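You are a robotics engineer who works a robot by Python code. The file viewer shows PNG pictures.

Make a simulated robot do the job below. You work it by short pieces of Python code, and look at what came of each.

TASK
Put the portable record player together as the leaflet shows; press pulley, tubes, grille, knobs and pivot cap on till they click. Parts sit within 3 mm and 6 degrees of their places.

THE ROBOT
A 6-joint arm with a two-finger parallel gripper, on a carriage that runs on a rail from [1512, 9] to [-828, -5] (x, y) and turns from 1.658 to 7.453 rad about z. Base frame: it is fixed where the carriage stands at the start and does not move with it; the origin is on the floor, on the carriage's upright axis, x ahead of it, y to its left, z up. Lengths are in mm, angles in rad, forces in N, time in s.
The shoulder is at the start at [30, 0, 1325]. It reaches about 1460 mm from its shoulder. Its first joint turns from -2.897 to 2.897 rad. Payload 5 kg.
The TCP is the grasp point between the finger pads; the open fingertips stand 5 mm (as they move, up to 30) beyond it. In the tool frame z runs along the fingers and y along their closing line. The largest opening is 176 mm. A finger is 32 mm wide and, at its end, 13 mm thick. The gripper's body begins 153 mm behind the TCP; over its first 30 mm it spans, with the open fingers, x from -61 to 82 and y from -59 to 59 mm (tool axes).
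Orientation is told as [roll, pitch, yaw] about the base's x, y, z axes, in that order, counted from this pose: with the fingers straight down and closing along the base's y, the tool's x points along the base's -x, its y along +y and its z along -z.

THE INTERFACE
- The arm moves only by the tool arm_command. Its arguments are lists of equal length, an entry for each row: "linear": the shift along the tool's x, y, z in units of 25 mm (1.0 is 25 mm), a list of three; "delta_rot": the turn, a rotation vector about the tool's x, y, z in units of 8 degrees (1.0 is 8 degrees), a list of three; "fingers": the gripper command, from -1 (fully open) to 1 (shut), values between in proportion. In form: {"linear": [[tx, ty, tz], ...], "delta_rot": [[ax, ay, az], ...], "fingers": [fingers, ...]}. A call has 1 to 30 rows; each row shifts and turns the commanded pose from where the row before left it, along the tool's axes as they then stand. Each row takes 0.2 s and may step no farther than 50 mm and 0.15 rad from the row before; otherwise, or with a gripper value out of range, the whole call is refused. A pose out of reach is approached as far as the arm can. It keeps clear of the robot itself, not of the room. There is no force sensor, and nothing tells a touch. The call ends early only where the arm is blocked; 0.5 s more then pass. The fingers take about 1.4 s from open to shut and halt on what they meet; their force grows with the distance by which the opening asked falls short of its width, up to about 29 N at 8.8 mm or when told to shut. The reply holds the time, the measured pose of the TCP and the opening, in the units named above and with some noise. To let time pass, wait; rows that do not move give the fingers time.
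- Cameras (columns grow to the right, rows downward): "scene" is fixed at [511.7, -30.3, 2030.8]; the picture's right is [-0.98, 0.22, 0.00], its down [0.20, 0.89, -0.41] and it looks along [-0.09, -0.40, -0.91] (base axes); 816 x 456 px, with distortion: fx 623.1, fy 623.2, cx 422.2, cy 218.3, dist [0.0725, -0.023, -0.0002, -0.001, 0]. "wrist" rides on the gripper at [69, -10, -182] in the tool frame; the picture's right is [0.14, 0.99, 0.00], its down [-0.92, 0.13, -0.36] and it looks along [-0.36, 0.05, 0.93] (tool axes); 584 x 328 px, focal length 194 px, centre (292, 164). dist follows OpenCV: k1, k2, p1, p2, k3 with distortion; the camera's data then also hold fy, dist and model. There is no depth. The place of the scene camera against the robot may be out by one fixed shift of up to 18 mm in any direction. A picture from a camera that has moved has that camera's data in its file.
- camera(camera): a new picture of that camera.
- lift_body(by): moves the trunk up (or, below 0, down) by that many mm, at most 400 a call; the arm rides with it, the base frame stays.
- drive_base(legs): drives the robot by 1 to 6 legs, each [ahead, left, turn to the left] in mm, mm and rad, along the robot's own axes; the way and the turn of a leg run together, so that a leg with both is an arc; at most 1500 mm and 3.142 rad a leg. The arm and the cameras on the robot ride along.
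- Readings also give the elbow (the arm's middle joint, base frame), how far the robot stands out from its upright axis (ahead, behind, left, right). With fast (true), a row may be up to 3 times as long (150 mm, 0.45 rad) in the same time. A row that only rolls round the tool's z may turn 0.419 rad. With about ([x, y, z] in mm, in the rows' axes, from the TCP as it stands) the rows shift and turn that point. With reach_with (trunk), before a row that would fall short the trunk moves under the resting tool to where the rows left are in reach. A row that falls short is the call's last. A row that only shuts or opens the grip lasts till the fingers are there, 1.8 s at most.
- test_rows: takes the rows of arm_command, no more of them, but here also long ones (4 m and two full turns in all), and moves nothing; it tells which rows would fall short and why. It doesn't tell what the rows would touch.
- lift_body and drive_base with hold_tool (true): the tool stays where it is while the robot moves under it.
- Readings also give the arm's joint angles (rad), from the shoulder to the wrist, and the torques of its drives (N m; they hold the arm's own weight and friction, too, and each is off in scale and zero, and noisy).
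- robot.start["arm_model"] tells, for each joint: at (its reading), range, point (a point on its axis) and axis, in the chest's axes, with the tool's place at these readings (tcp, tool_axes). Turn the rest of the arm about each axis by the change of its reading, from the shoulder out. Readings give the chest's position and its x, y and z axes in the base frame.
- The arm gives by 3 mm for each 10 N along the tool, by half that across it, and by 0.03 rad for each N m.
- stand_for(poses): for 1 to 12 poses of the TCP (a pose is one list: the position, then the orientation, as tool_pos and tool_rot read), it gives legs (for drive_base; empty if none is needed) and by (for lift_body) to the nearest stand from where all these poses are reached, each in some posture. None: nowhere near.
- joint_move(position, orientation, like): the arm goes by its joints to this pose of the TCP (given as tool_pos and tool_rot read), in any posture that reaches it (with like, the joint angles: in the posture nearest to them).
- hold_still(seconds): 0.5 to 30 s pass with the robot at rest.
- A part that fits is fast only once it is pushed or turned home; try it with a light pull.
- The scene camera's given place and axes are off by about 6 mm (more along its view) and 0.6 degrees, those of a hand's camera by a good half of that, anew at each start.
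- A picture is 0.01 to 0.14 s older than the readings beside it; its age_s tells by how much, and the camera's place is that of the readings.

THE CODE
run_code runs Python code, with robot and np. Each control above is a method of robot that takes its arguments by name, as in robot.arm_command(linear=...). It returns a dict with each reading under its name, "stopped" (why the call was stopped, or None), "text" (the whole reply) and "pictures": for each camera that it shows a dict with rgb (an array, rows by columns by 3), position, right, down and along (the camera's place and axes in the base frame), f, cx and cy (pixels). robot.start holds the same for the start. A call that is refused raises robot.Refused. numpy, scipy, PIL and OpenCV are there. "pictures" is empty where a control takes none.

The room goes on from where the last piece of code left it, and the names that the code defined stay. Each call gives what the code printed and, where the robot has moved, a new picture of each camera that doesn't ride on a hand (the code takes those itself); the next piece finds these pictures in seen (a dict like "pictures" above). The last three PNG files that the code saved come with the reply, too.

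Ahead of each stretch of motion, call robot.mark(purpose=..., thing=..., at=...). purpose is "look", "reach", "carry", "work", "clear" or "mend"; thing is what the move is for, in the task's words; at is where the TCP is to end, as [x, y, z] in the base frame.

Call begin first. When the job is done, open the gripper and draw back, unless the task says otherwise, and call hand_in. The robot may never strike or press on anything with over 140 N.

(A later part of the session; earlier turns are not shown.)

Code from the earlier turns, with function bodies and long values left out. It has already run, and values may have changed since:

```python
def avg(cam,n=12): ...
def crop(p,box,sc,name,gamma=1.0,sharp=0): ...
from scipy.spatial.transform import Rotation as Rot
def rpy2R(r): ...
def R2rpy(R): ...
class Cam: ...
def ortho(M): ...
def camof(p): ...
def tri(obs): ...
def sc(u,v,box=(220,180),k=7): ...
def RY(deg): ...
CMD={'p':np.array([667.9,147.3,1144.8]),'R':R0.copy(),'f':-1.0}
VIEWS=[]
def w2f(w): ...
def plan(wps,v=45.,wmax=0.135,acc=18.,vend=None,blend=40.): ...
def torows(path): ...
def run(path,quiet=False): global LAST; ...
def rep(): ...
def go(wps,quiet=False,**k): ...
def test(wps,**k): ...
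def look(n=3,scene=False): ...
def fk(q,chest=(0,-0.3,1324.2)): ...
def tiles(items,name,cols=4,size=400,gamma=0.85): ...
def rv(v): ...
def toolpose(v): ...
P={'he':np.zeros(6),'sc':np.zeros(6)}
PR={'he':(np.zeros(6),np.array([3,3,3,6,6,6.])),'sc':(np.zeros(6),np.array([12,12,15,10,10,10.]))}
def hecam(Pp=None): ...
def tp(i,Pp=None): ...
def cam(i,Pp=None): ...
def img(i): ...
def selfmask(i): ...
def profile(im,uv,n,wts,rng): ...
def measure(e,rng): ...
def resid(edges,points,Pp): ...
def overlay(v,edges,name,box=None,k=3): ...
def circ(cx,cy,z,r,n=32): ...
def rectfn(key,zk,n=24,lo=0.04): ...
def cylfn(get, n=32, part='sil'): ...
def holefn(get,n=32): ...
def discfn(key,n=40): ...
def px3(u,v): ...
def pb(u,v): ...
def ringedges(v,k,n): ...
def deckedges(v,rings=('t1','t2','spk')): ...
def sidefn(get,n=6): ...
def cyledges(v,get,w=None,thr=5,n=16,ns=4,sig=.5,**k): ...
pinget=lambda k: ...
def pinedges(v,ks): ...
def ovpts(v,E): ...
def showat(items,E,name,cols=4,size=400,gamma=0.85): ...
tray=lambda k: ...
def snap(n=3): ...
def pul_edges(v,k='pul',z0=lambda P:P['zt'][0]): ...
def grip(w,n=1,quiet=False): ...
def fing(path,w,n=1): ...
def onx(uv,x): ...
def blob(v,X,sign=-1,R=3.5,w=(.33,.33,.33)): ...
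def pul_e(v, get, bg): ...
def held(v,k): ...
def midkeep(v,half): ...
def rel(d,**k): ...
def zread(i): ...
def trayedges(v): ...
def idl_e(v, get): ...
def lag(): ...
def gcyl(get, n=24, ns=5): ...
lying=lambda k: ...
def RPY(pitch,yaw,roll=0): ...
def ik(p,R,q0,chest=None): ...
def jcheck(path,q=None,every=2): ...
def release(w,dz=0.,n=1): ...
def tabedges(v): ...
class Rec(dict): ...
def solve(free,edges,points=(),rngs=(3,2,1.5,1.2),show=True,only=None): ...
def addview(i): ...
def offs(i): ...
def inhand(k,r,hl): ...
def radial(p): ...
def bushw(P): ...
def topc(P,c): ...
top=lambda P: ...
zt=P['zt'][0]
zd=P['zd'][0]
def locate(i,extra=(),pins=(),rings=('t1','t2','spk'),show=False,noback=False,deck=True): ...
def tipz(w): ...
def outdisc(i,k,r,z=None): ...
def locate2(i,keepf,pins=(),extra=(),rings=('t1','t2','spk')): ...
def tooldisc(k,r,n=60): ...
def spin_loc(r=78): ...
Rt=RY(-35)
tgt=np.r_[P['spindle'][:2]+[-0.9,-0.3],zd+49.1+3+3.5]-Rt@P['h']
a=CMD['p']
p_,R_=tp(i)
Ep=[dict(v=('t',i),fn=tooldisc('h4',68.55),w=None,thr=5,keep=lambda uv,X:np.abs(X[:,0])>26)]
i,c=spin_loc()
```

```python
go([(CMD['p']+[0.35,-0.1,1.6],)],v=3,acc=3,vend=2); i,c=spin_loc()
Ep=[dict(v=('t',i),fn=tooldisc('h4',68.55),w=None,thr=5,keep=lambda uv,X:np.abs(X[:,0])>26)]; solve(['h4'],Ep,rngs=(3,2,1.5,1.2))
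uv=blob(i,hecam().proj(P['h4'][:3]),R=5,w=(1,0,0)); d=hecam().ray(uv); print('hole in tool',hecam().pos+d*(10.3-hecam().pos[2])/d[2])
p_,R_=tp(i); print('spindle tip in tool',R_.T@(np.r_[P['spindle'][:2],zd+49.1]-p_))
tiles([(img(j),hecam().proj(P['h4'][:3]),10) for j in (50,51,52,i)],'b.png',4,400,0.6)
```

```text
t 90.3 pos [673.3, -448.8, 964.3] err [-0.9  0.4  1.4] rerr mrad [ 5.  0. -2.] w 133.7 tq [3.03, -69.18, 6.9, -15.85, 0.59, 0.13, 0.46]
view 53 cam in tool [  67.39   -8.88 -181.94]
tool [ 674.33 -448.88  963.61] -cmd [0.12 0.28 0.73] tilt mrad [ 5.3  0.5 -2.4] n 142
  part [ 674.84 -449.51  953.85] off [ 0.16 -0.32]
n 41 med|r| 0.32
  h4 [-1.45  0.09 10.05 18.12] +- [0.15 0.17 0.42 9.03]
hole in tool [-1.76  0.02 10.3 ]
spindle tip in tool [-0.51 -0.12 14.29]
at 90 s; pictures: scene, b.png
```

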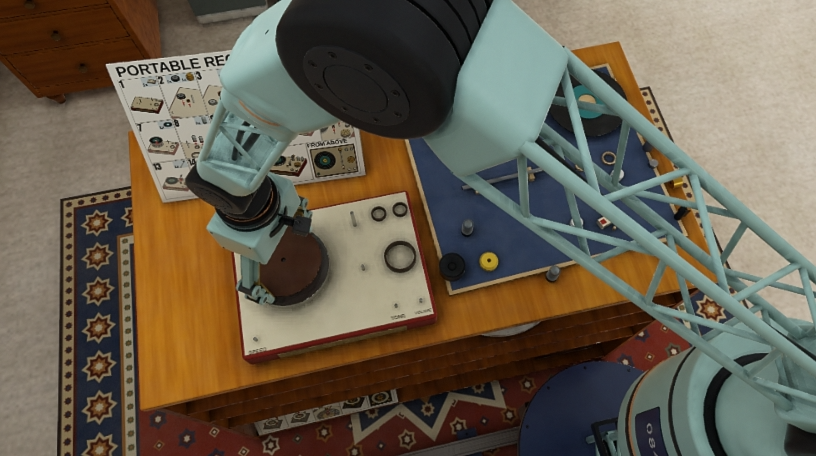

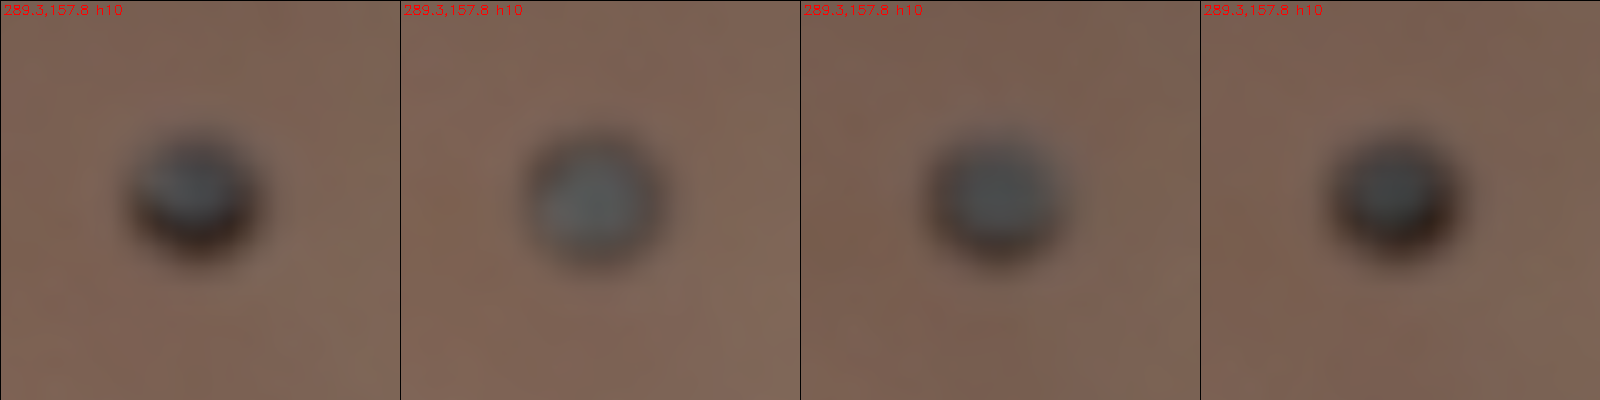

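```python
ob=[]
for j in range(42,48):
    X=np.r_[P['spindle'][:2],zd+49.1]; uv=blob(j,X,sign=1,R=5); print(j,uv-cam(j).proj(X),cam(j).hit(uv,zd+49.1)); ob.append(uv)
# side view: spindle tip height
i35=35; Es=pinedges(35,['spindle'])
tiles([(img(j),cam(j).proj(np.r_[P['spindle'][:2],zd+49.1]),10,ovpts(j,[dict(v=j,fn=cylfn(pinget('spindle'),16,'top'))])) for j in (42,44,47,35)],'b.png',4,400,0.8)
```

```text
42 [-0.61 -0.9 ] [ 673.59 -449.19  949.32]
43 [ 0.36 -0.05] [ 674.81 -448.89  949.32]
44 [ 0.66 -2.19] [ 673.16 -447.52  949.32]
45 [ 0.78 -1.85] [ 673.51 -447.61  949.32]
46 [ 0.26 -0.64] [ 674.27 -448.66  949.32]
47 [-0.51 -0.7 ] [ 673.85 -449.21  949.32]
at 90 s; pictures: b.png
```

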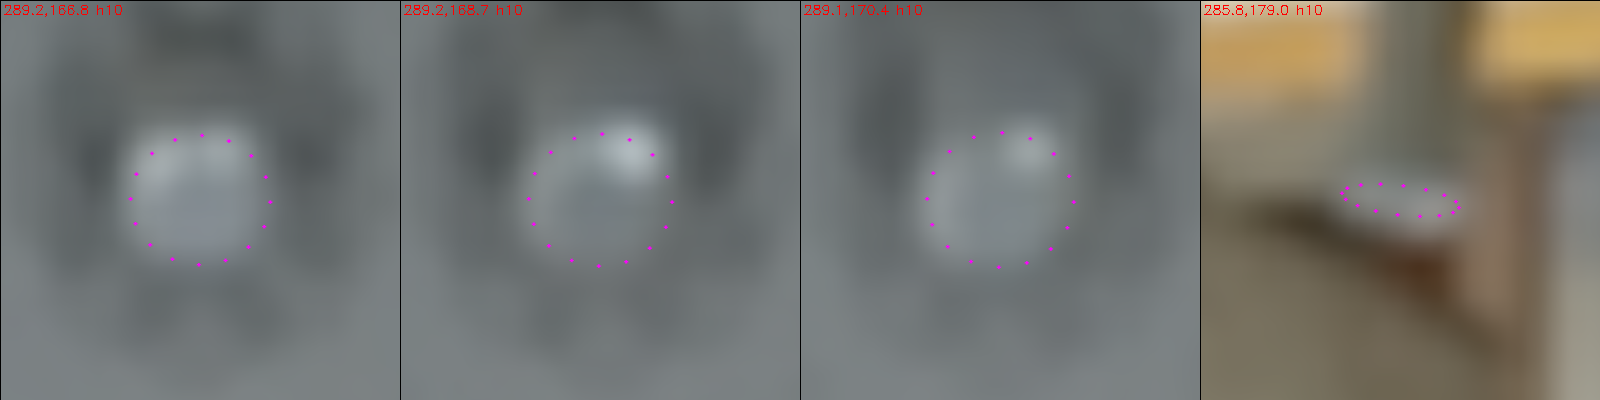

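```python
P['h']=np.array([-1.5,0.05,10.])
go([(CMD['p']+[-0.9,0.75,-0.5],),(CMD['p']+[-1.0,0.8,-4.2],)],v=1.5,acc=3,vend=1.5,blend=0.5); i,c=spin_loc()
tiles([(img(j),hecam().proj(P['h4'][:3]),10) for j in (51,i)],'b.png',2,400,0.6)
```

```text
t 91.5 pos [674.8, -448.4, 960.1] err [ 1.6 -0.   1.4] rerr mrad [ 5.  0. -2.] w 133.7 tq [3.32, -71.27, 6.74, -16.31, 0.38, 0.08, 0.73]
view 54 cam in tool [  68.34   -9.79 -181.24]
tool [ 674.06 -448.61  958.99] -cmd [ 0.85 -0.24  0.31] tilt mrad [ 4.6  0.9 -2.4] n 145
  part [ 675.31 -449.38  948.98] off [ 0.63 -0.19]
at 91 s; pictures: scene, b.png
```

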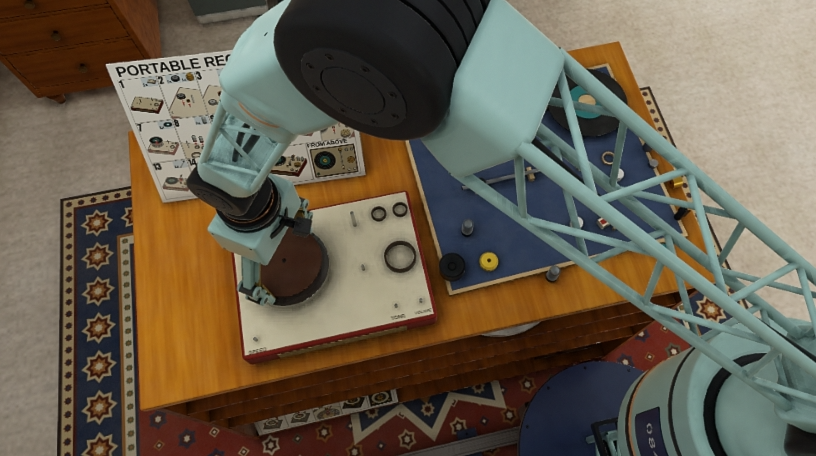

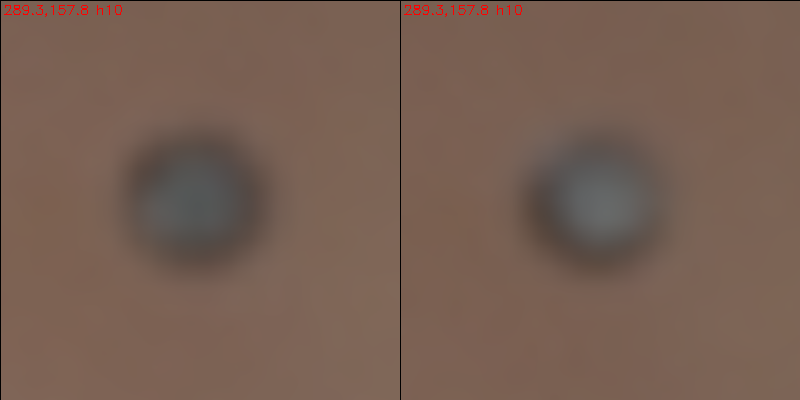

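```python
P['h']=np.array([-0.9,0.0,10.])
robot.mark(purpose='carry',thing='mat',at=[674,-448.6,943.3])
go([(np.r_[CMD['p'][:2]+[0.4,-0.1],943.0],)],v=6,acc=4,vend=2); i,c=spin_loc()
robot.mark(purpose='clear',thing='mat',at=[674,-448.6,1000])
grip(146)
i=snap(); E=locate2(i,outdisc(i,'h',80),pins=['pivot','restp','speed','tone'])
P['w']=np.r_[P['spindle'][:2],929,68.55]; PR['w']=(P['w'].copy(),np.array([3,3,3,.1])); Ep=[dict(v=i,fn=discfn('w',60),w=(1,-.3,-.7),thr=4)]; solve(['w'],Ep,rngs=(2,1.2))
overlay(i,E+Ep,'a.png',(100,0,484,260),4)
```

```text
t 92.4 pos [674.5, -447.6, 948.0] err [0.9 0.9 5. ] rerr mrad [ 3. -1. -2.] w 133.7 tq [2.72, -63.37, 6.13, -14.44, 0.43, 0.04, 0.4]
view 55 cam in tool [  68.6   -10.3  -180.96]
tool [ 674.32 -448.01  947.2 ] -cmd [0.71 0.45 4.2 ] tilt mrad [ 1.8 -0.2 -2.8] n 148
  part [ 675.06 -448.52  937.2 ] off [0.38 0.68]
t 93.2 pos [673.0, -447.3, 944.4] err [-0.6  1.2  1.4] rerr mrad [ 3. -1. -2.] w 146.6 tq [3.1, -70.99, 5.03, -16.01, 0.46, 0.19, 0.56]
view 56 cam in tool [  68.24  -10.28 -182.76]
tool [ 674.26 -448.01  944.25] -cmd [0.64 0.46 1.25] tilt mrad [ 2.1  0.5 -2.9] n 135
n 60 med|r| 0.19
  w [ 675.16 -449.02  927.96   68.55] +- [0.14 0.12 0.38 0.1 ]
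at 93 s; pictures: scene, a.png
```

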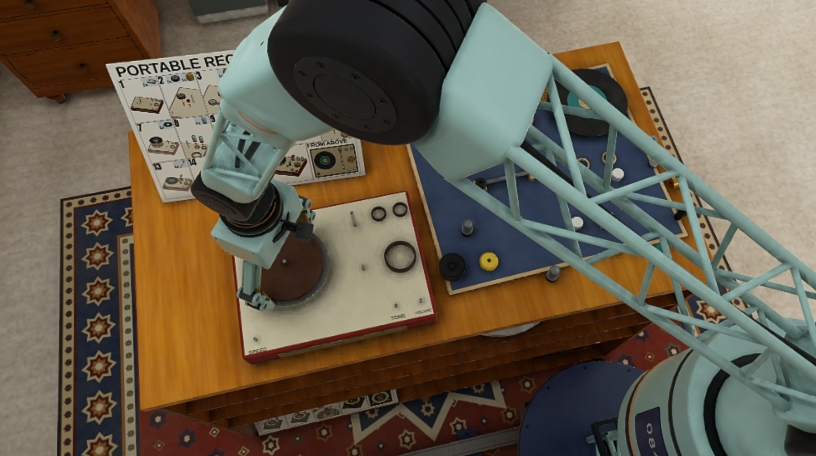

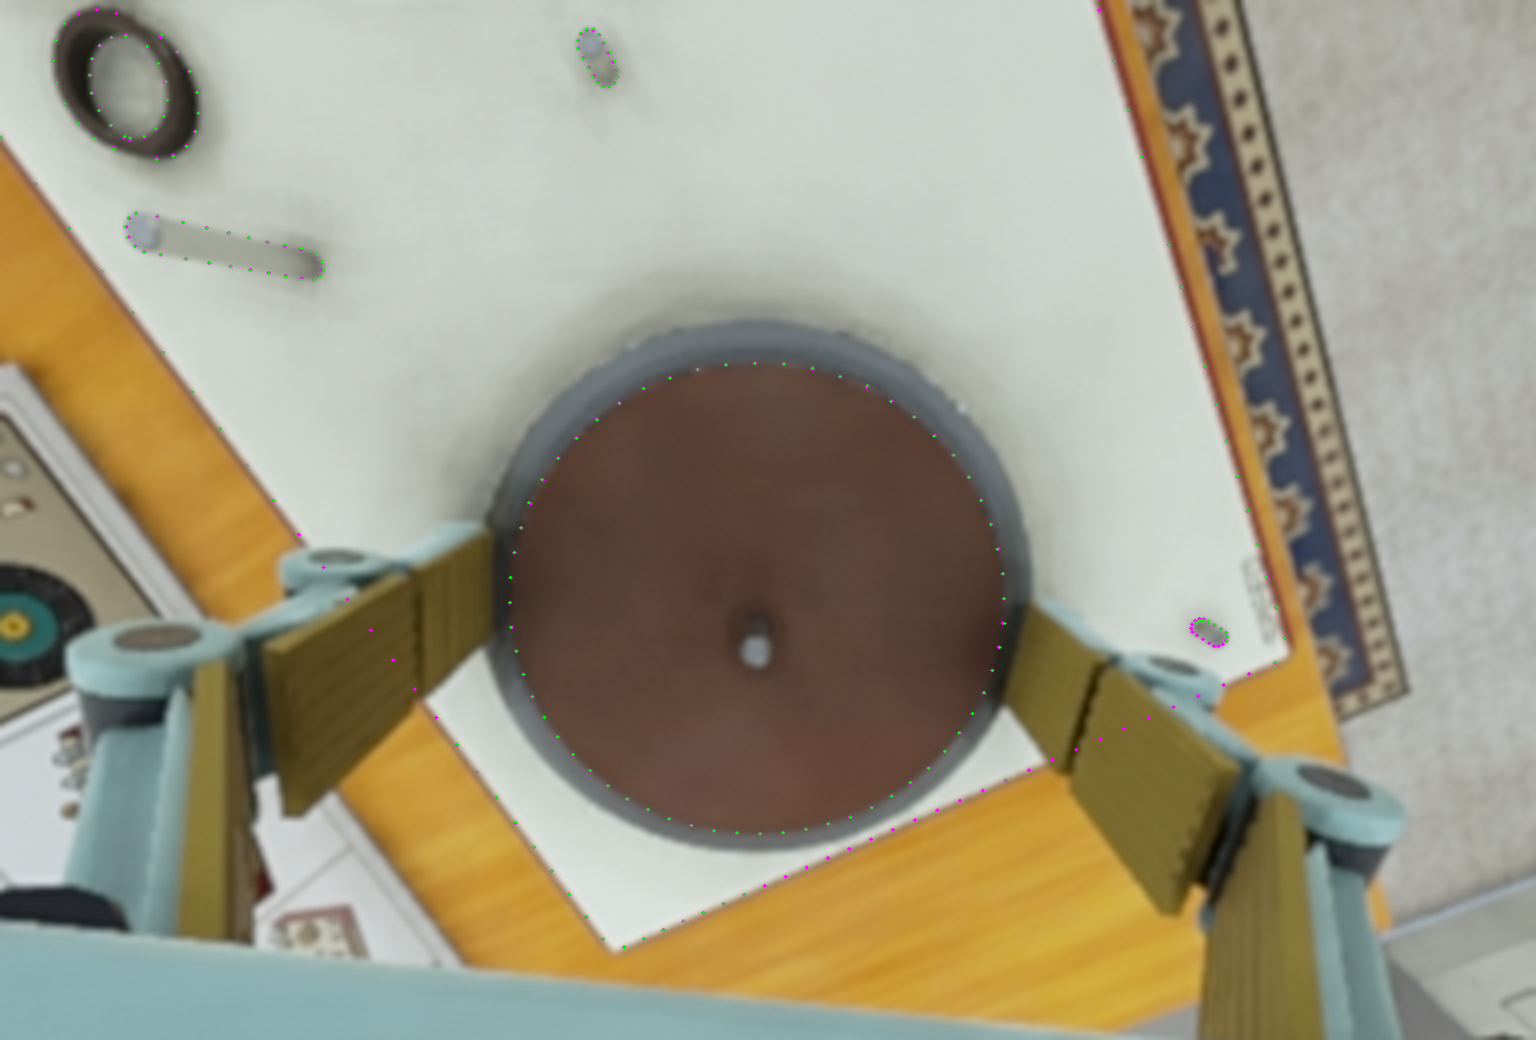

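```python
P['adp']=np.array([291.7,-399.2,8,18.7]); P['adpt']=np.array([12.,16.]); E=[]; 
for v in('s',2,3,4,29,48):
    E+=cyledges(v,tray('adp'),w=(.5,.3,-.5),thr=10,n=28,nomask=True)
hp=[(v,lambda P:np.r_[P['adp'][:2],P['zt'][0]+P['adpt'][0]],blob(v,np.r_[291.7,-399.2,zt+12],R=2.8),0.25) for v in('s',2,3,4,29,48)]
solve(['adp','adpt'],E,hp)
robot.mark(purpose='reach',thing='adapter',at=[*P['adp'][:2],881])
a=CMD['p']; c=P['adp'][:2]
go([(np.r_[a[:2],1005],None,140),([400,-410,1000],RY(-35),60),(np.r_[c+[8,0],950],RY(-35),52),(np.r_[c,901],)],blend=25)
i=snap(); E=locate(i,extra=trayedges(i)+tabedges(i)); iH=i
P['w']=P['adp'][:2].copy()
def adp_e(v,get): return cyledges(v,lambda P:(*get(P)[:2],get(P)[2],get(P)[2]+P['adp'][2],P['adp'][3]),w=(.5,.3,-.5),thr=10,n=32,nomask=True)[:1]
def adp_p(v,get): return [(v,lambda P:get(P)+[0,0,P['adpt'][0]],blob(v,get(P)+[0,0,P['adpt'][0]],R=4.5),0.15)]
g=lambda P:np.r_[P['w'],zt]; Ea=adp_e(i,g); solve(['w'],Ea,adp_p(i,g),rngs=(2,1.2))
overlay(i,E+Ea,'a.png')
```

```text
n 188 med|r| 0.55
  adp [ 292.4  -398.88   10.55   18.47] +- [0.07 0.07 0.18 0.07]
  adpt [12.95 16.  ] +- [ 0.21 30.  ]
t 96.6 pos [293.9, -398.2, 900.1] err [ 1.5  0.7 -0.9] rerr mrad [-0. -4. -1.] w 51.9 tq [2.37, -56.0, 7.55, -1.56, 0.28, 0.05, 0.65]
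view 57 cam in tool [  68.38  -10.75 -182.13]
tool [ 293.27 -398.    900.79] -cmd [ 0.87  0.88 -0.21] tilt mrad [-0.4 -2.4 -1.4] n 43
Traceback (most recent call last):
  File "code66", line 14, in <module>
    g=lambda P:np.r_[P['w'],zt]; Ea=adp_e(i,g); solve(['w'],Ea,adp_p(i,g),rngs=(2,1.2))
                                                ~~~~~^^^^^^^^^^^^^^^^^^^^^^^^^^^^^^^^^^
  File "code40", line 24, in solve
    H=J.T@(J*wt[:,None])+np.diag(1/sg**2); x=x-np.linalg.solve(H,J.T@(r*wt)+(x-mu)/sg**2)
      ~~~~~~~~~~~~~~~~~~^~~~~~~~~~~~~~~~~
ValueError: operands could not be broadcast together with shapes (2,2) (4,4)
at 97 s; pictures: scene
```

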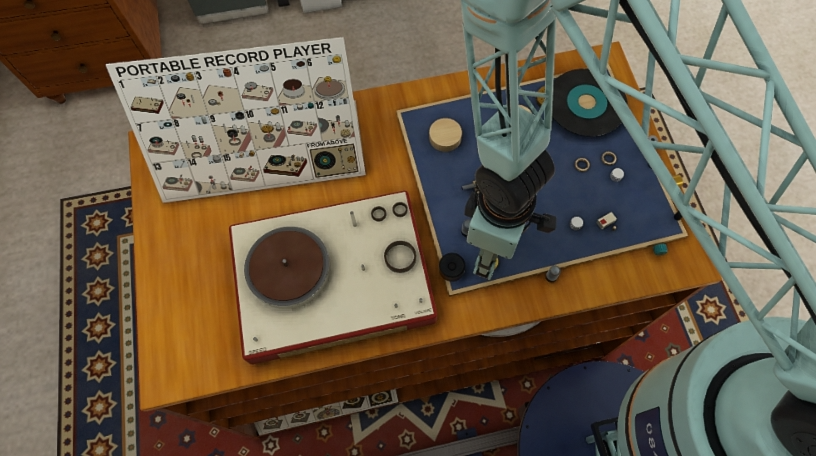

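```python
def setp(k,val,sd=None):
    P[k]=np.array(val,float)
    if sd is None: PR.pop(k,None)
    else: PR[k]=(P[k].copy(),np.array(sd,float))
setp('w',P['adp'][:2]); g=lambda P:np.r_[P['w'],zt]; Ea=adp_e(i,g); solve(['w'],Ea,adp_p(i,g),rngs=(2,1.2))
d=P['w']-tp(i)[0][:2]; print(d)
assert np.linalg.norm(d)<3
run(fing(plan([(np.r_[CMD['p'][:2]+d,881.3],)],v=10,acc=8,vend=4),0))
i=snap(); E=locate(i,extra=trayedges(i)+tabedges(i)); iG=i
Ea=adp_e(i,g); Ea[0]['keep']=midkeep(i,13); solve(['w'],Ea,adp_p(i,g),rngs=(2,1.2))
p_,R_=tp(i); setp('h',R_.T@(g(P)-p_)); print(P['h'])
showat([(iH,g(P)+[0,0,7],28),(i,g(P)+[0,0,7],28)],adp_e(iH,g)+Ea,'b.png',2,600)
```

```text
n 34 med|r| 0.21
  w [ 292.13 -398.74] +- [0.13 0.12]
[-1.14 -0.74]
t 98.7 pos [290.7, -399.6, 881.9] err [-0.6  0.   0.6] rerr mrad [-0. -4. -1.] w 36.6 tq [3.48, -56.09, 5.34, -0.68, 0.58, 0.06, 0.5]
view 58 cam in tool [  67.02   -9.19 -183.52]
tool [ 291.86 -399.22  881.82] -cmd [0.6  0.41 0.52] tilt mrad [ 0.5 -3.  -2.3] n 39
n 18 med|r| 0.28
  w [ 291.76 -399.41] +- [0.14 0.15]
[ 0.04 -0.29 32.87]
at 99 s; pictures: scene, b.png
```

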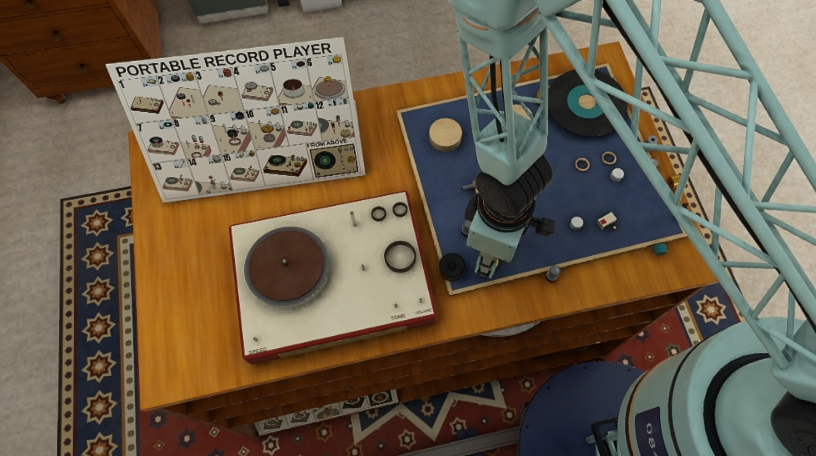

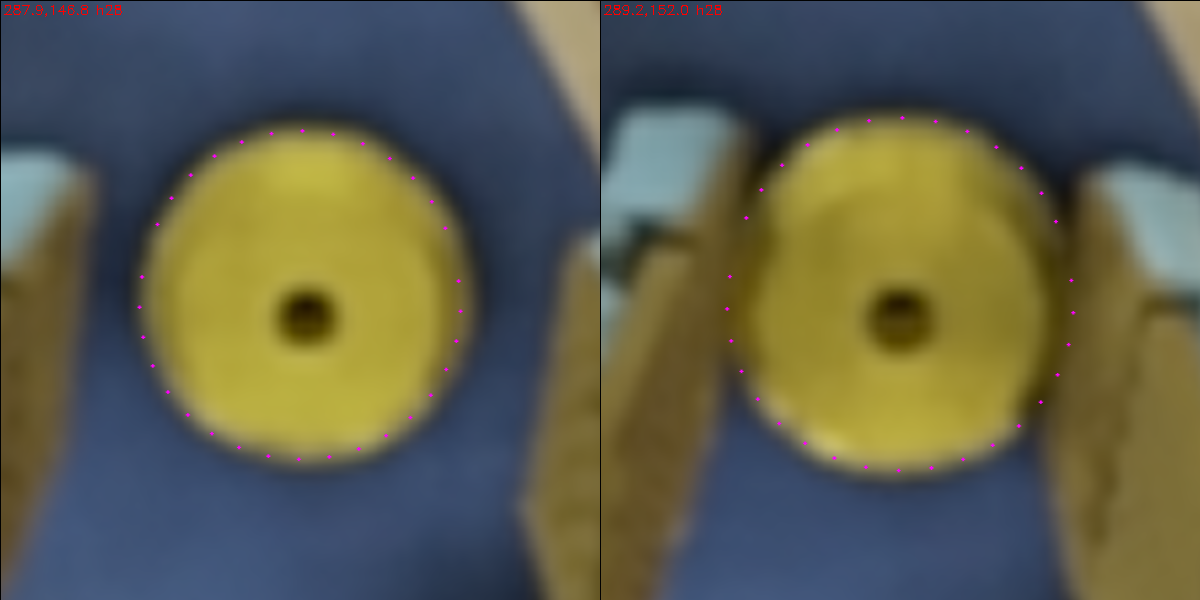

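```python
Rt=RY(-35); tgt=np.r_[P['spindle'][:2]+[-0.7,-0.3],zd+49.1+3.0]-Rt@P['h']; print(tgt)
robot.mark(purpose='carry',thing='adapter',at=[674.7,-449.2,961])
a=CMD['p']
go([(np.r_[a[:2]+[3,0],965],),([400,-405,1015],),(np.r_[tgt[:2]+[-15,2],1015],Rt),(tgt+[0,0,10],),(tgt,)],v=45,acc=14,vend=4)
def blockers(i,blk):
    # blk: list of (x,y,ztop,r) uprights that hide the deck
    def keepf(uv,X):
        c=cam(i); ok=np.ones(len(X),bool); d=X-c.pos
        for x,y,z,r in blk:
            for zz in np.linspace(zd,z,6):
                Y=c.pos+d*((zz-c.pos[2])/d[:,2:]); ok&=(np.linalg.norm(Y[:,:2]-[x,y],axis=1)>r+4)|(zz<X[:,2]-1)
        return ok
    return keepf
BLK=[(674.7,-449.2,928,79)]; DP=['pivot','restp','speed','tone','vol']; DR=['t1','t2','spk']
def dloc(target=None,noback=False):
    i=snap(); E=deckedges(i,DR)+pinedges(i,DP); kf=blockers(i,BLK)
    for e in E: e['keep']=kf
    if noback: E[0]['keep']=lambda uv,X:kf(uv,X)&(X[:,1]>-560)
    solve(['v%d'%i],E,rngs=(2.5,1.5,1.2),show=False); VIEWS[i]['E']=E
    p,R=tp(i); c=p+R@P['h'][:3]
    print('  tool',p,'lag',offs(i),'tilt',np.round(Rot.from_matrix(R@VIEWS[i]['cmd']['R'].T).as_rotvec()*1000,1),'n',sum(len(e['m'][0]) for e in E if e['m'] is not None),'part',c,'' if target is None else ('off',c[:2]-target[:2]))
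    return i,c
def align(target,ztop,tol=0.35,n=3,**k):
    i,c=dloc(target,**k)
    for it in range(n):
        d=target[:2]-c[:2]
        if np.linalg.norm(d)<tol: break
        dz=-min(1.0,max(0,c[2]-ztop-1.2)); rel([*(d*0.9),dz],v=3,acc=3,vend=3,quiet=True); i,c=dloc(target,**k)
    return i,c
sp=np.r_[P['spindle'][:2],zd+49.1]
i,c=align(sp,sp[2])
uv=blob(i,c+[0,0,13],R=4.5); print('hole px now',uv,'at grasp',blob(iG,uv,R=4.5))
```

```text
[ 674.17 -449.28  985.19]
t 102.1 pos [674.2, -449.5, 987.3] err [ 0.  -0.2  2.1] rerr mrad [ 0. -6. -1.] w 36.6 tq [2.51, -70.89, 6.78, -18.03, 0.43, 0.28, 0.7]
view 59 cam in tool [  68.46   -8.01 -182.88]
  tool [ 674.79 -449.13  987.4 ] lag [0.62 0.15 2.21] tilt [ 0.3 -5.3 -1.2] n 154 part [ 674.77 -449.34  954.53] ('off', array([ 0.09, -0.14]))
hole px now [289.24 153.7 ] at grasp [289.25 153.56]
at 102 s; pictures: scene
```

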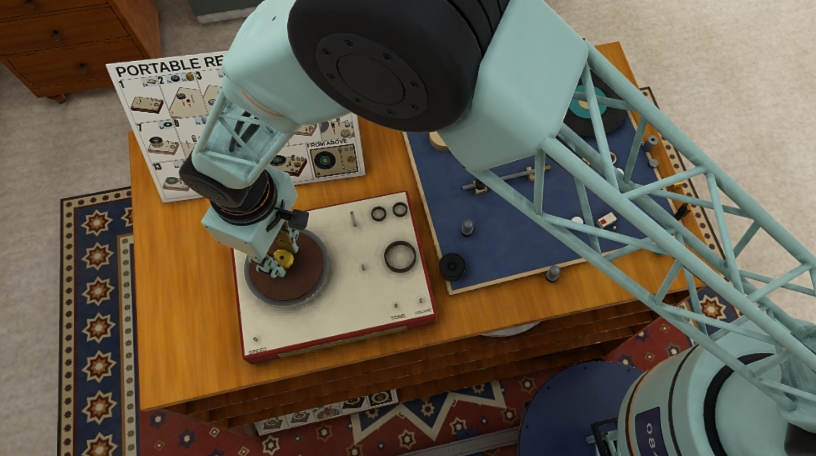

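```python
def downto(zpart,i,c,**k):
    """lower so that the held point should reach zpart, allowing for a usual lag of 0.6"""
    z=zpart+(tp(i)[0][2]-c[2])-0.6; kk=dict(v=3,acc=3,vend=2.5); kk.update(k); go([(np.r_[CMD['p'][:2],z],)],quiet=True,**kk)
downto(sp[2]-3.5,i,c); i,c=dloc(sp)
if c[2]<sp[2]-2:
    downto(928-1.2,i,c,v=7,acc=4); i,c=dloc(sp)
tiles([(img(i),(289,152),26)],'b.png',1,500)
```

```text
view 60 cam in tool [  66.87   -7.85 -181.08]
  tool [ 674.81 -448.92  978.58] lag [0.63 0.37 0.49] tilt [ 1.6 -1.8 -1.3] n 153 part [ 674.67 -449.08  945.71] ('off', array([-0.01,  0.12]))
view 61 cam in tool [  68.2   -10.55 -181.23]
  tool [ 675.   -448.49  963.1 ] lag [0.82 0.79 4.04] tilt [ 3.5 -3.1 -1. ] n 145 part [ 674.9  -448.59  930.24] ('off', array([0.22, 0.6 ]))
at 104 s; pictures: scene, b.png
```

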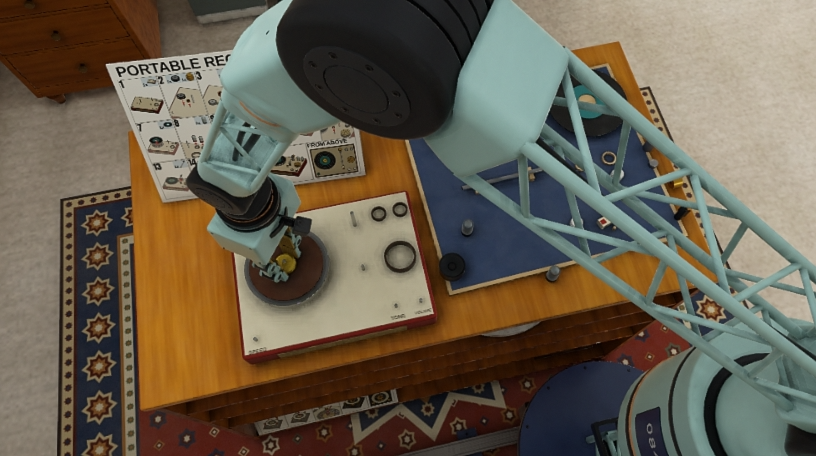

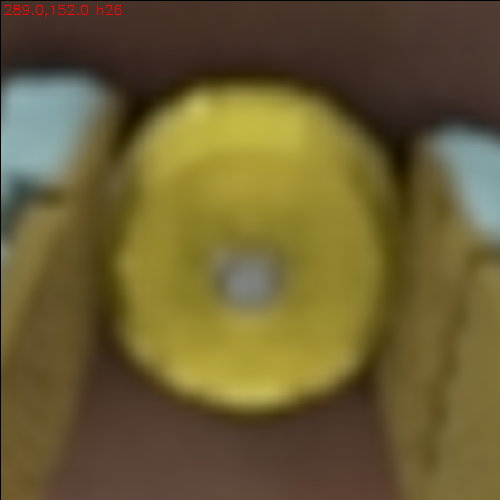

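```python
robot.mark(purpose='clear',thing='adapter',at=[674.2,-449.3,1010])
a=CMD['p']+[0,0,3.2]; run([(a,CMD['R'],w2f(28)),(a,CMD['R'],w2f(48)),(a,CMD['R'],w2f(48))])
setp('rec',[-12.5,-711.5,863.9,88,44,19,2]); 
def rdisc(j,n=90,dz=False,part=None):
    def fn(P,c):
        t=P['rec']; X,T,O=circ(t[0],t[1],t[2],t[j],n); s=(O*(c.pos-X)).sum(1)
        if j==3: X[s>0,2]-=t[6]
        return X,T,O,np.ones(n,bool)
    return fn
ER=[]
for v in('s',2,48,49):
    ER+=[dict(v=v,fn=rdisc(3),w=None,thr=6),dict(v=v,fn=rdisc(4,48),w=(0,.5,.5),thr=10),dict(v=v,fn=rdisc(5,24),w=(1,0,0),thr=10)]
setp('rec',P['rec'],[3,3,3,3,3,3,1])
solve(['rec'],ER,rngs=(2,1.5,1.2))
for e in ER:
    if e['m'] is not None: r=resid([e],[],P)*0.5; print(e['v'],len(r),np.round([r.mean(),r.std()],2))
overlay(48,ER,'a.png',(160,0,400,110),7); overlay('s',ER,'b.png',(535,55,640,150),11)
```

```text
t 104.9 pos [673.0, -448.9, 963.6] err [-1.2  0.4  1.3] rerr mrad [ 2. -3. -1.] w 47.9 tq [3.0, -70.67, 5.95, -16.53, 0.22, 0.21, 0.58]
n 319 med|r| 0.39
  rec [ -12.05 -711.34  863.82   87.78   43.86   18.59    0.5 ] +- [0.11 0.08 0.19 0.1  0.09 0.21 0.29]
s 82 [0.15 0.41]
s 48 [0.06 0.19]
s 24 [0.05 0.2 ]
2 26 [-0.09  0.37]
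2 25 [-0.25  0.15]
2 12 [-0.07  0.5 ]
48 37 [-0.08  0.34]
48 17 [0.02 0.13]
49 34 [-0.1   0.34]
49 14 [0.05 0.14]
at 105 s; pictures: scene, a.png, b.png
```

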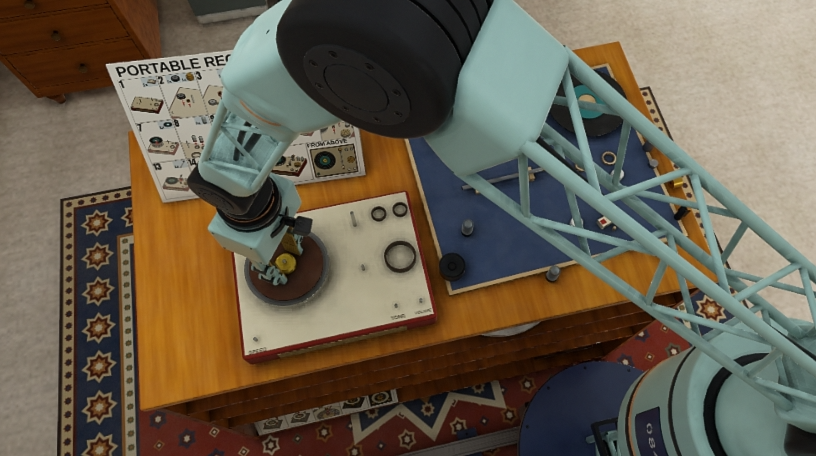

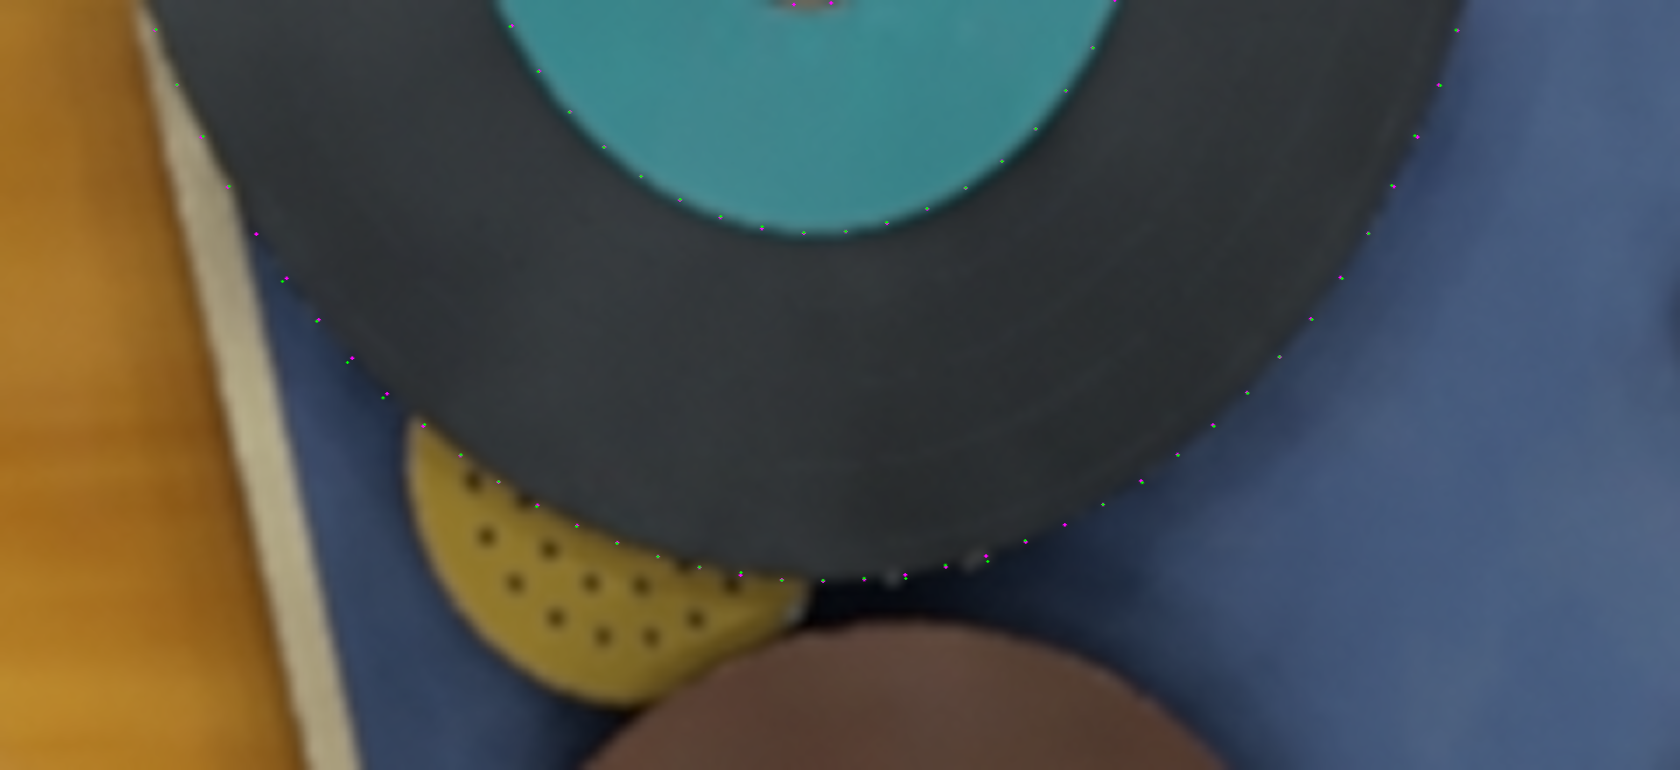

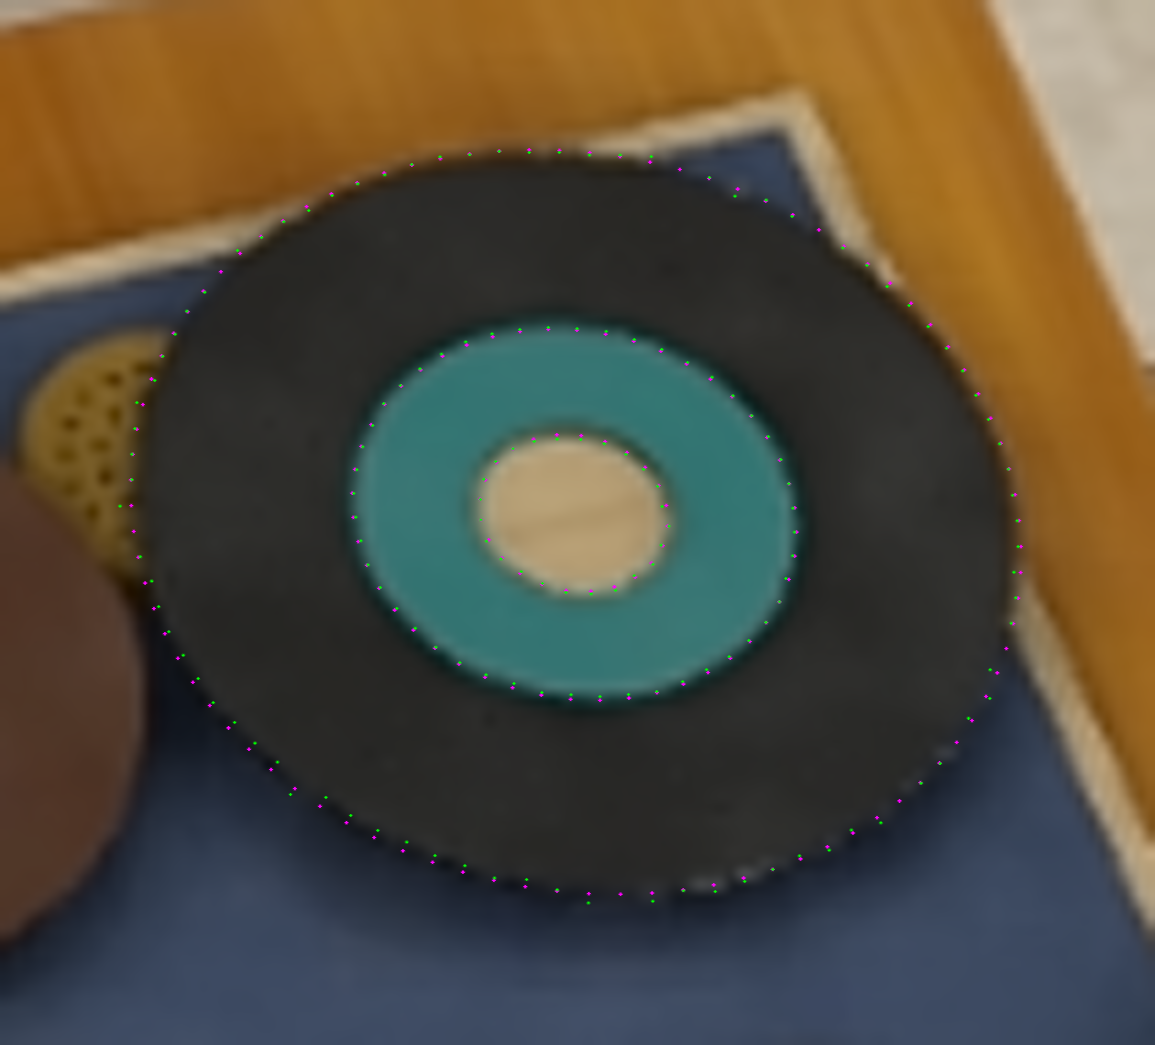

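```python
robot.mark(purpose='reach',thing='record',at=[-12,-711.3,862.5])
a=CMD['p']; c=P['rec'][:2]
go([(np.r_[a[:2],1015],None,50),([330,-590,1000],RY(-28),130),(np.r_[c+[25,8],935],RY(-20),176),(np.r_[c,895],),(np.r_[c,873],)],blend=25,vend=5)
i=snap(6); E=locate(i,extra=trayedges(i)+tabedges(i),deck=False); iH=i
ER2=[dict(v=i,fn=rdisc(3),w=None,thr=6),dict(v=i,fn=rdisc(4,48),w=(0,.5,.5),thr=10),dict(v=i,fn=rdisc(5,24),w=(1,0,0),thr=10)]
setp('rec',P['rec'],[3,3,.5,1,1,1,.1]); solve(['rec'],ER2,rngs=(2,1.5,1.2))
p_,R_=tp(i); print('record in tool',R_.T@(P['rec'][:3]-p_))
overlay(i,E+ER2,'a.png'); tiles([(img(i),(203,150),26),(img(i),(374,172),26)],'b.png',2,800,0.6)
```

```text
t 109.8 pos [-11.6, -711.5, 873.1] err [ 0.5 -0.2  0.1] rerr mrad [ 2. -2. -1.] w 175.7 tq [2.44, -67.74, 6.38, -11.97, 0.41, 0.02, 0.77]
view 62 cam in tool [  69.98   -9.81 -183.19]
tool [ -12.6  -711.21  874.13] -cmd [-0.55  0.14  1.13] tilt mrad [ 2.2 -0.4  0. ] n 64
n 151 med|r| 0.37
  rec [ -11.23 -711.47  863.85   87.65   44.4    19.      0.5 ] +- [0.18 0.08 0.48 0.22 0.14 0.13 0.1 ]
record in tool [-1.38  0.19 10.28]
at 110 s; pictures: scene, a.png, b.png
```

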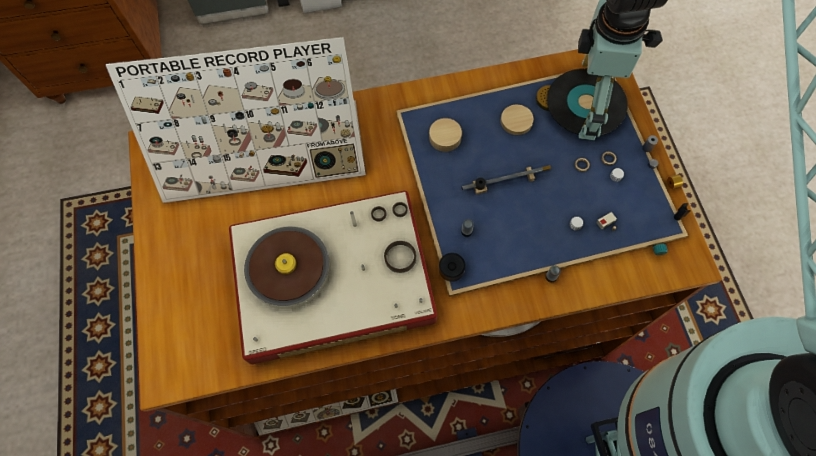

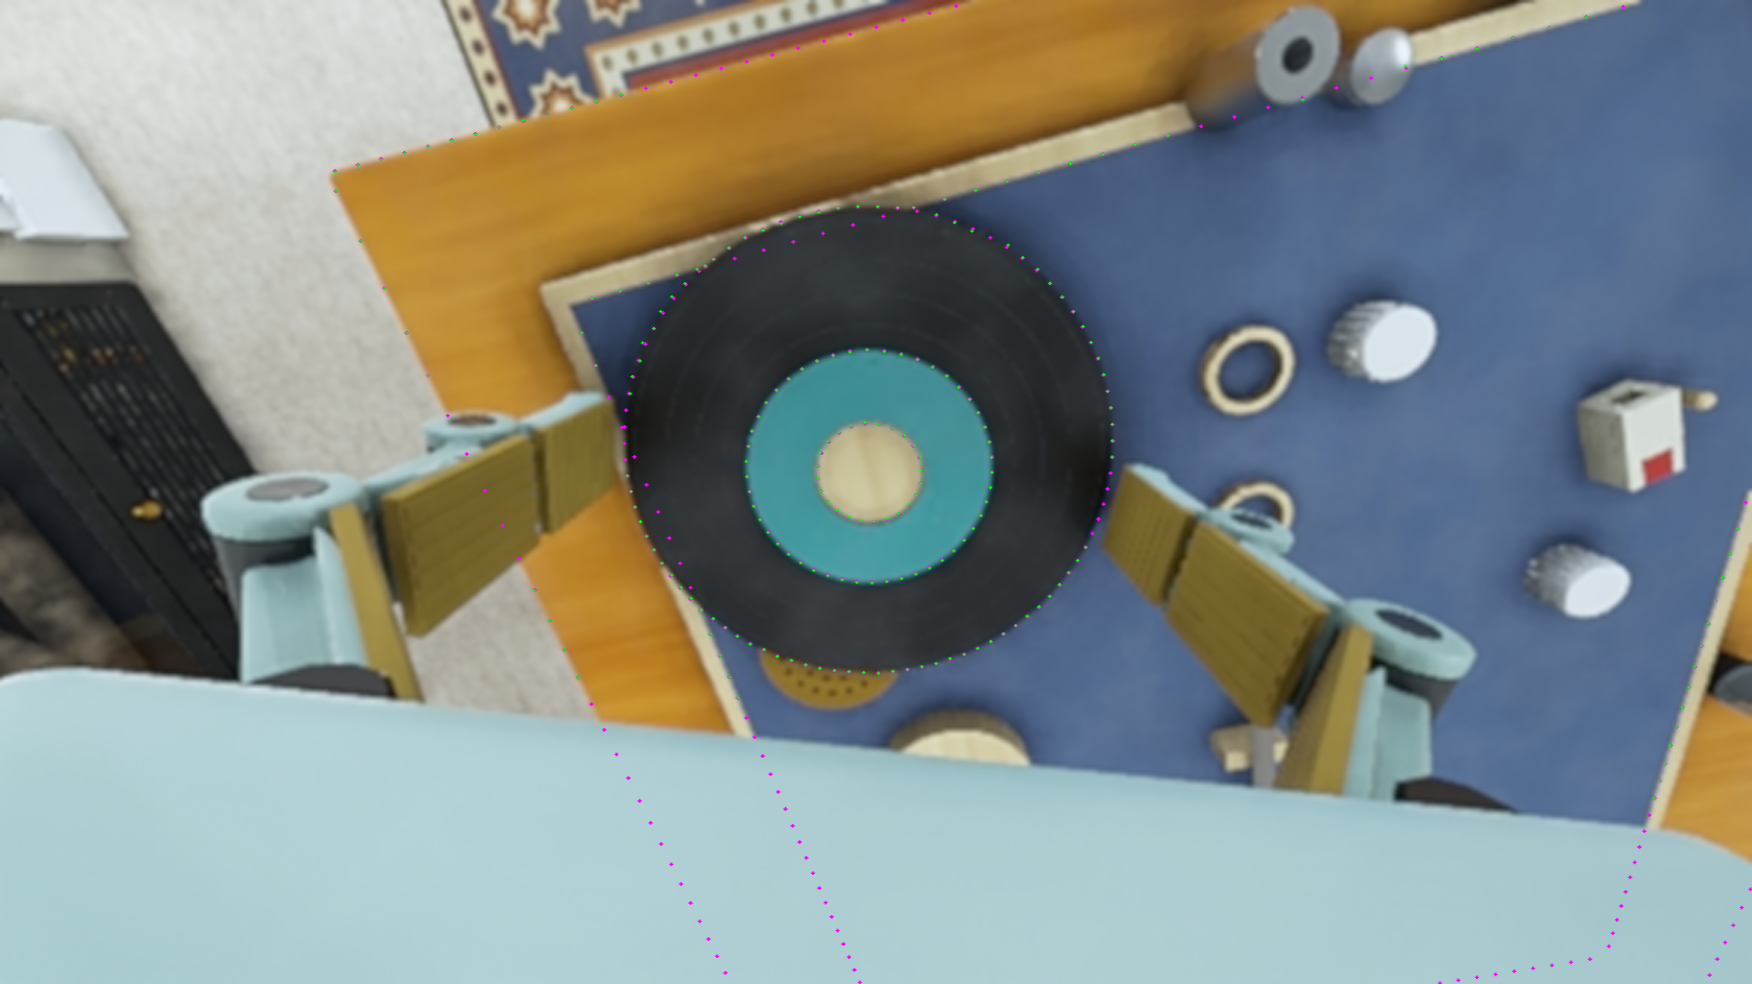

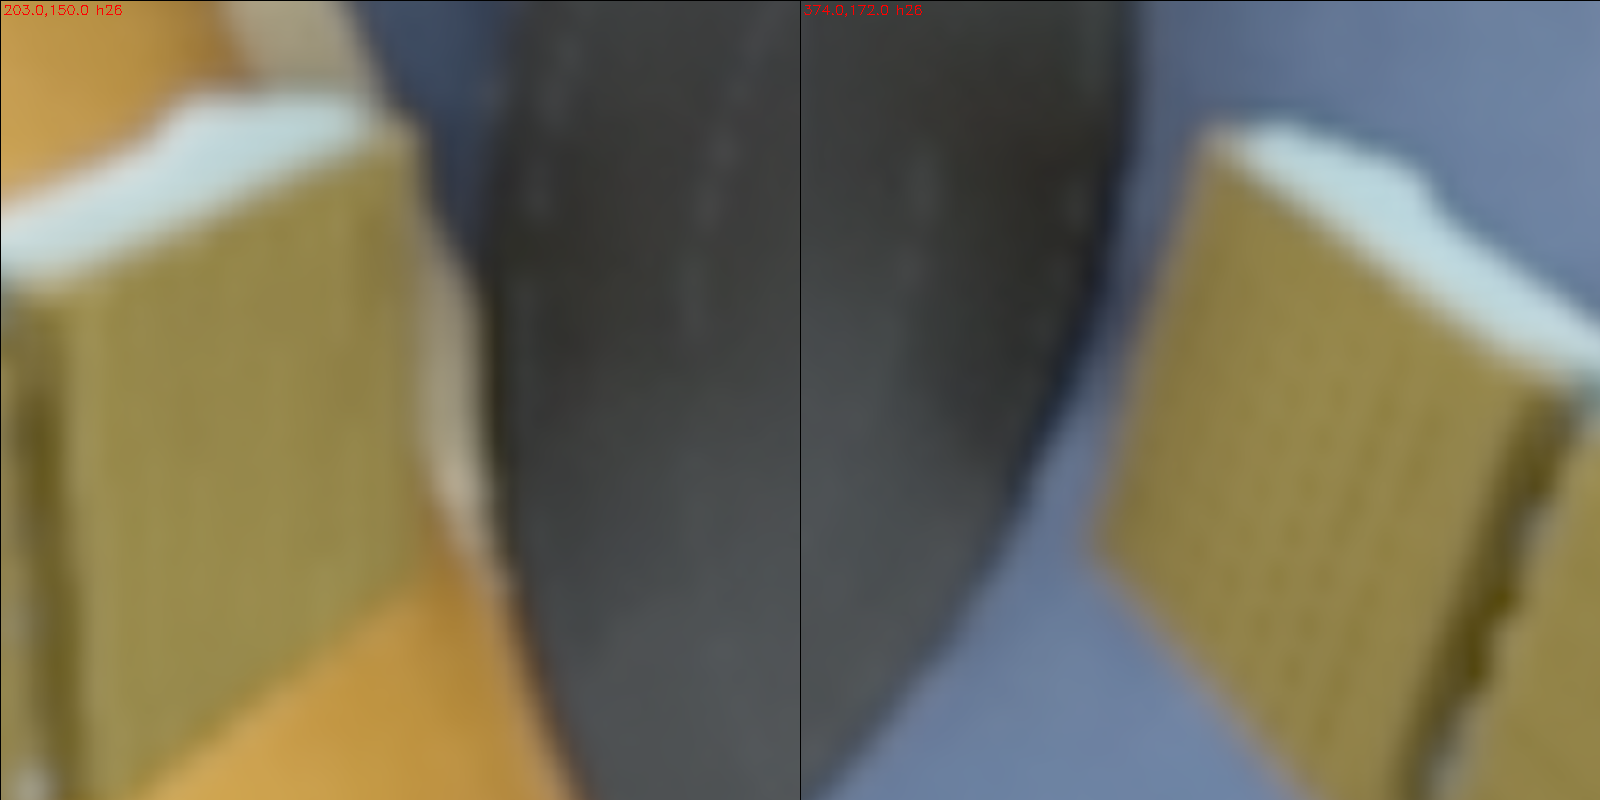

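```python
d=R_@np.array([-1.3,0.4,0]); d[2]=0
go([(CMD['p']+d+[0,0,-1.5],),(np.r_[(CMD['p']+d)[:2],862.3],)],v=2.5,acc=3,vend=2,blend=0.5)
i=snap(6); E=locate(i,extra=trayedges(i)+tabedges(i),deck=False)
def rec_tool(i,z):
    setp('h4',[0,0,z,0],[3,3,1,100])
    Ep=[dict(v=('t',i),fn=tooldisc('h4',87.65,90),w=None,thr=5,keep=lambda uv,X:np.abs(X[:,0])>30),dict(v=('t',i),fn=tooldisc('h4',44.3,48),w=(0,.5,.5),thr=10),dict(v=('t',i),fn=tooldisc('h4',19,24),w=None,thr=10)]
    solve(['h4'],Ep,rngs=(3,2,1.5,1.2)); return Ep
Ep=rec_tool(i,tp(i)[0][2]-863.85)
tiles([(img(i),(203,150),26),(img(i),(374,172),26)],'b.png',2,600,0.6)
```

```text
t 111.1 pos [-10.9, -710.3, 864.4] err [-0.2  1.1  2.1] rerr mrad [ 1. -1. -1.] w 175.7 tq [3.81, -68.09, 6.21, -11.96, 0.41, 0.06, 0.58]
view 63 cam in tool [  67.66  -10.53 -182.28]
tool [ -11.28 -711.5   864.76] -cmd [-0.58 -0.08  2.46] tilt mrad [-0.5 -0.7 -0.2] n 63
n 139 med|r| 0.34
  h4 [-0.08  0.13  0.82  3.3 ] +- [0.08 0.07 0.19 3.47]
at 111 s; pictures: scene, b.png
```

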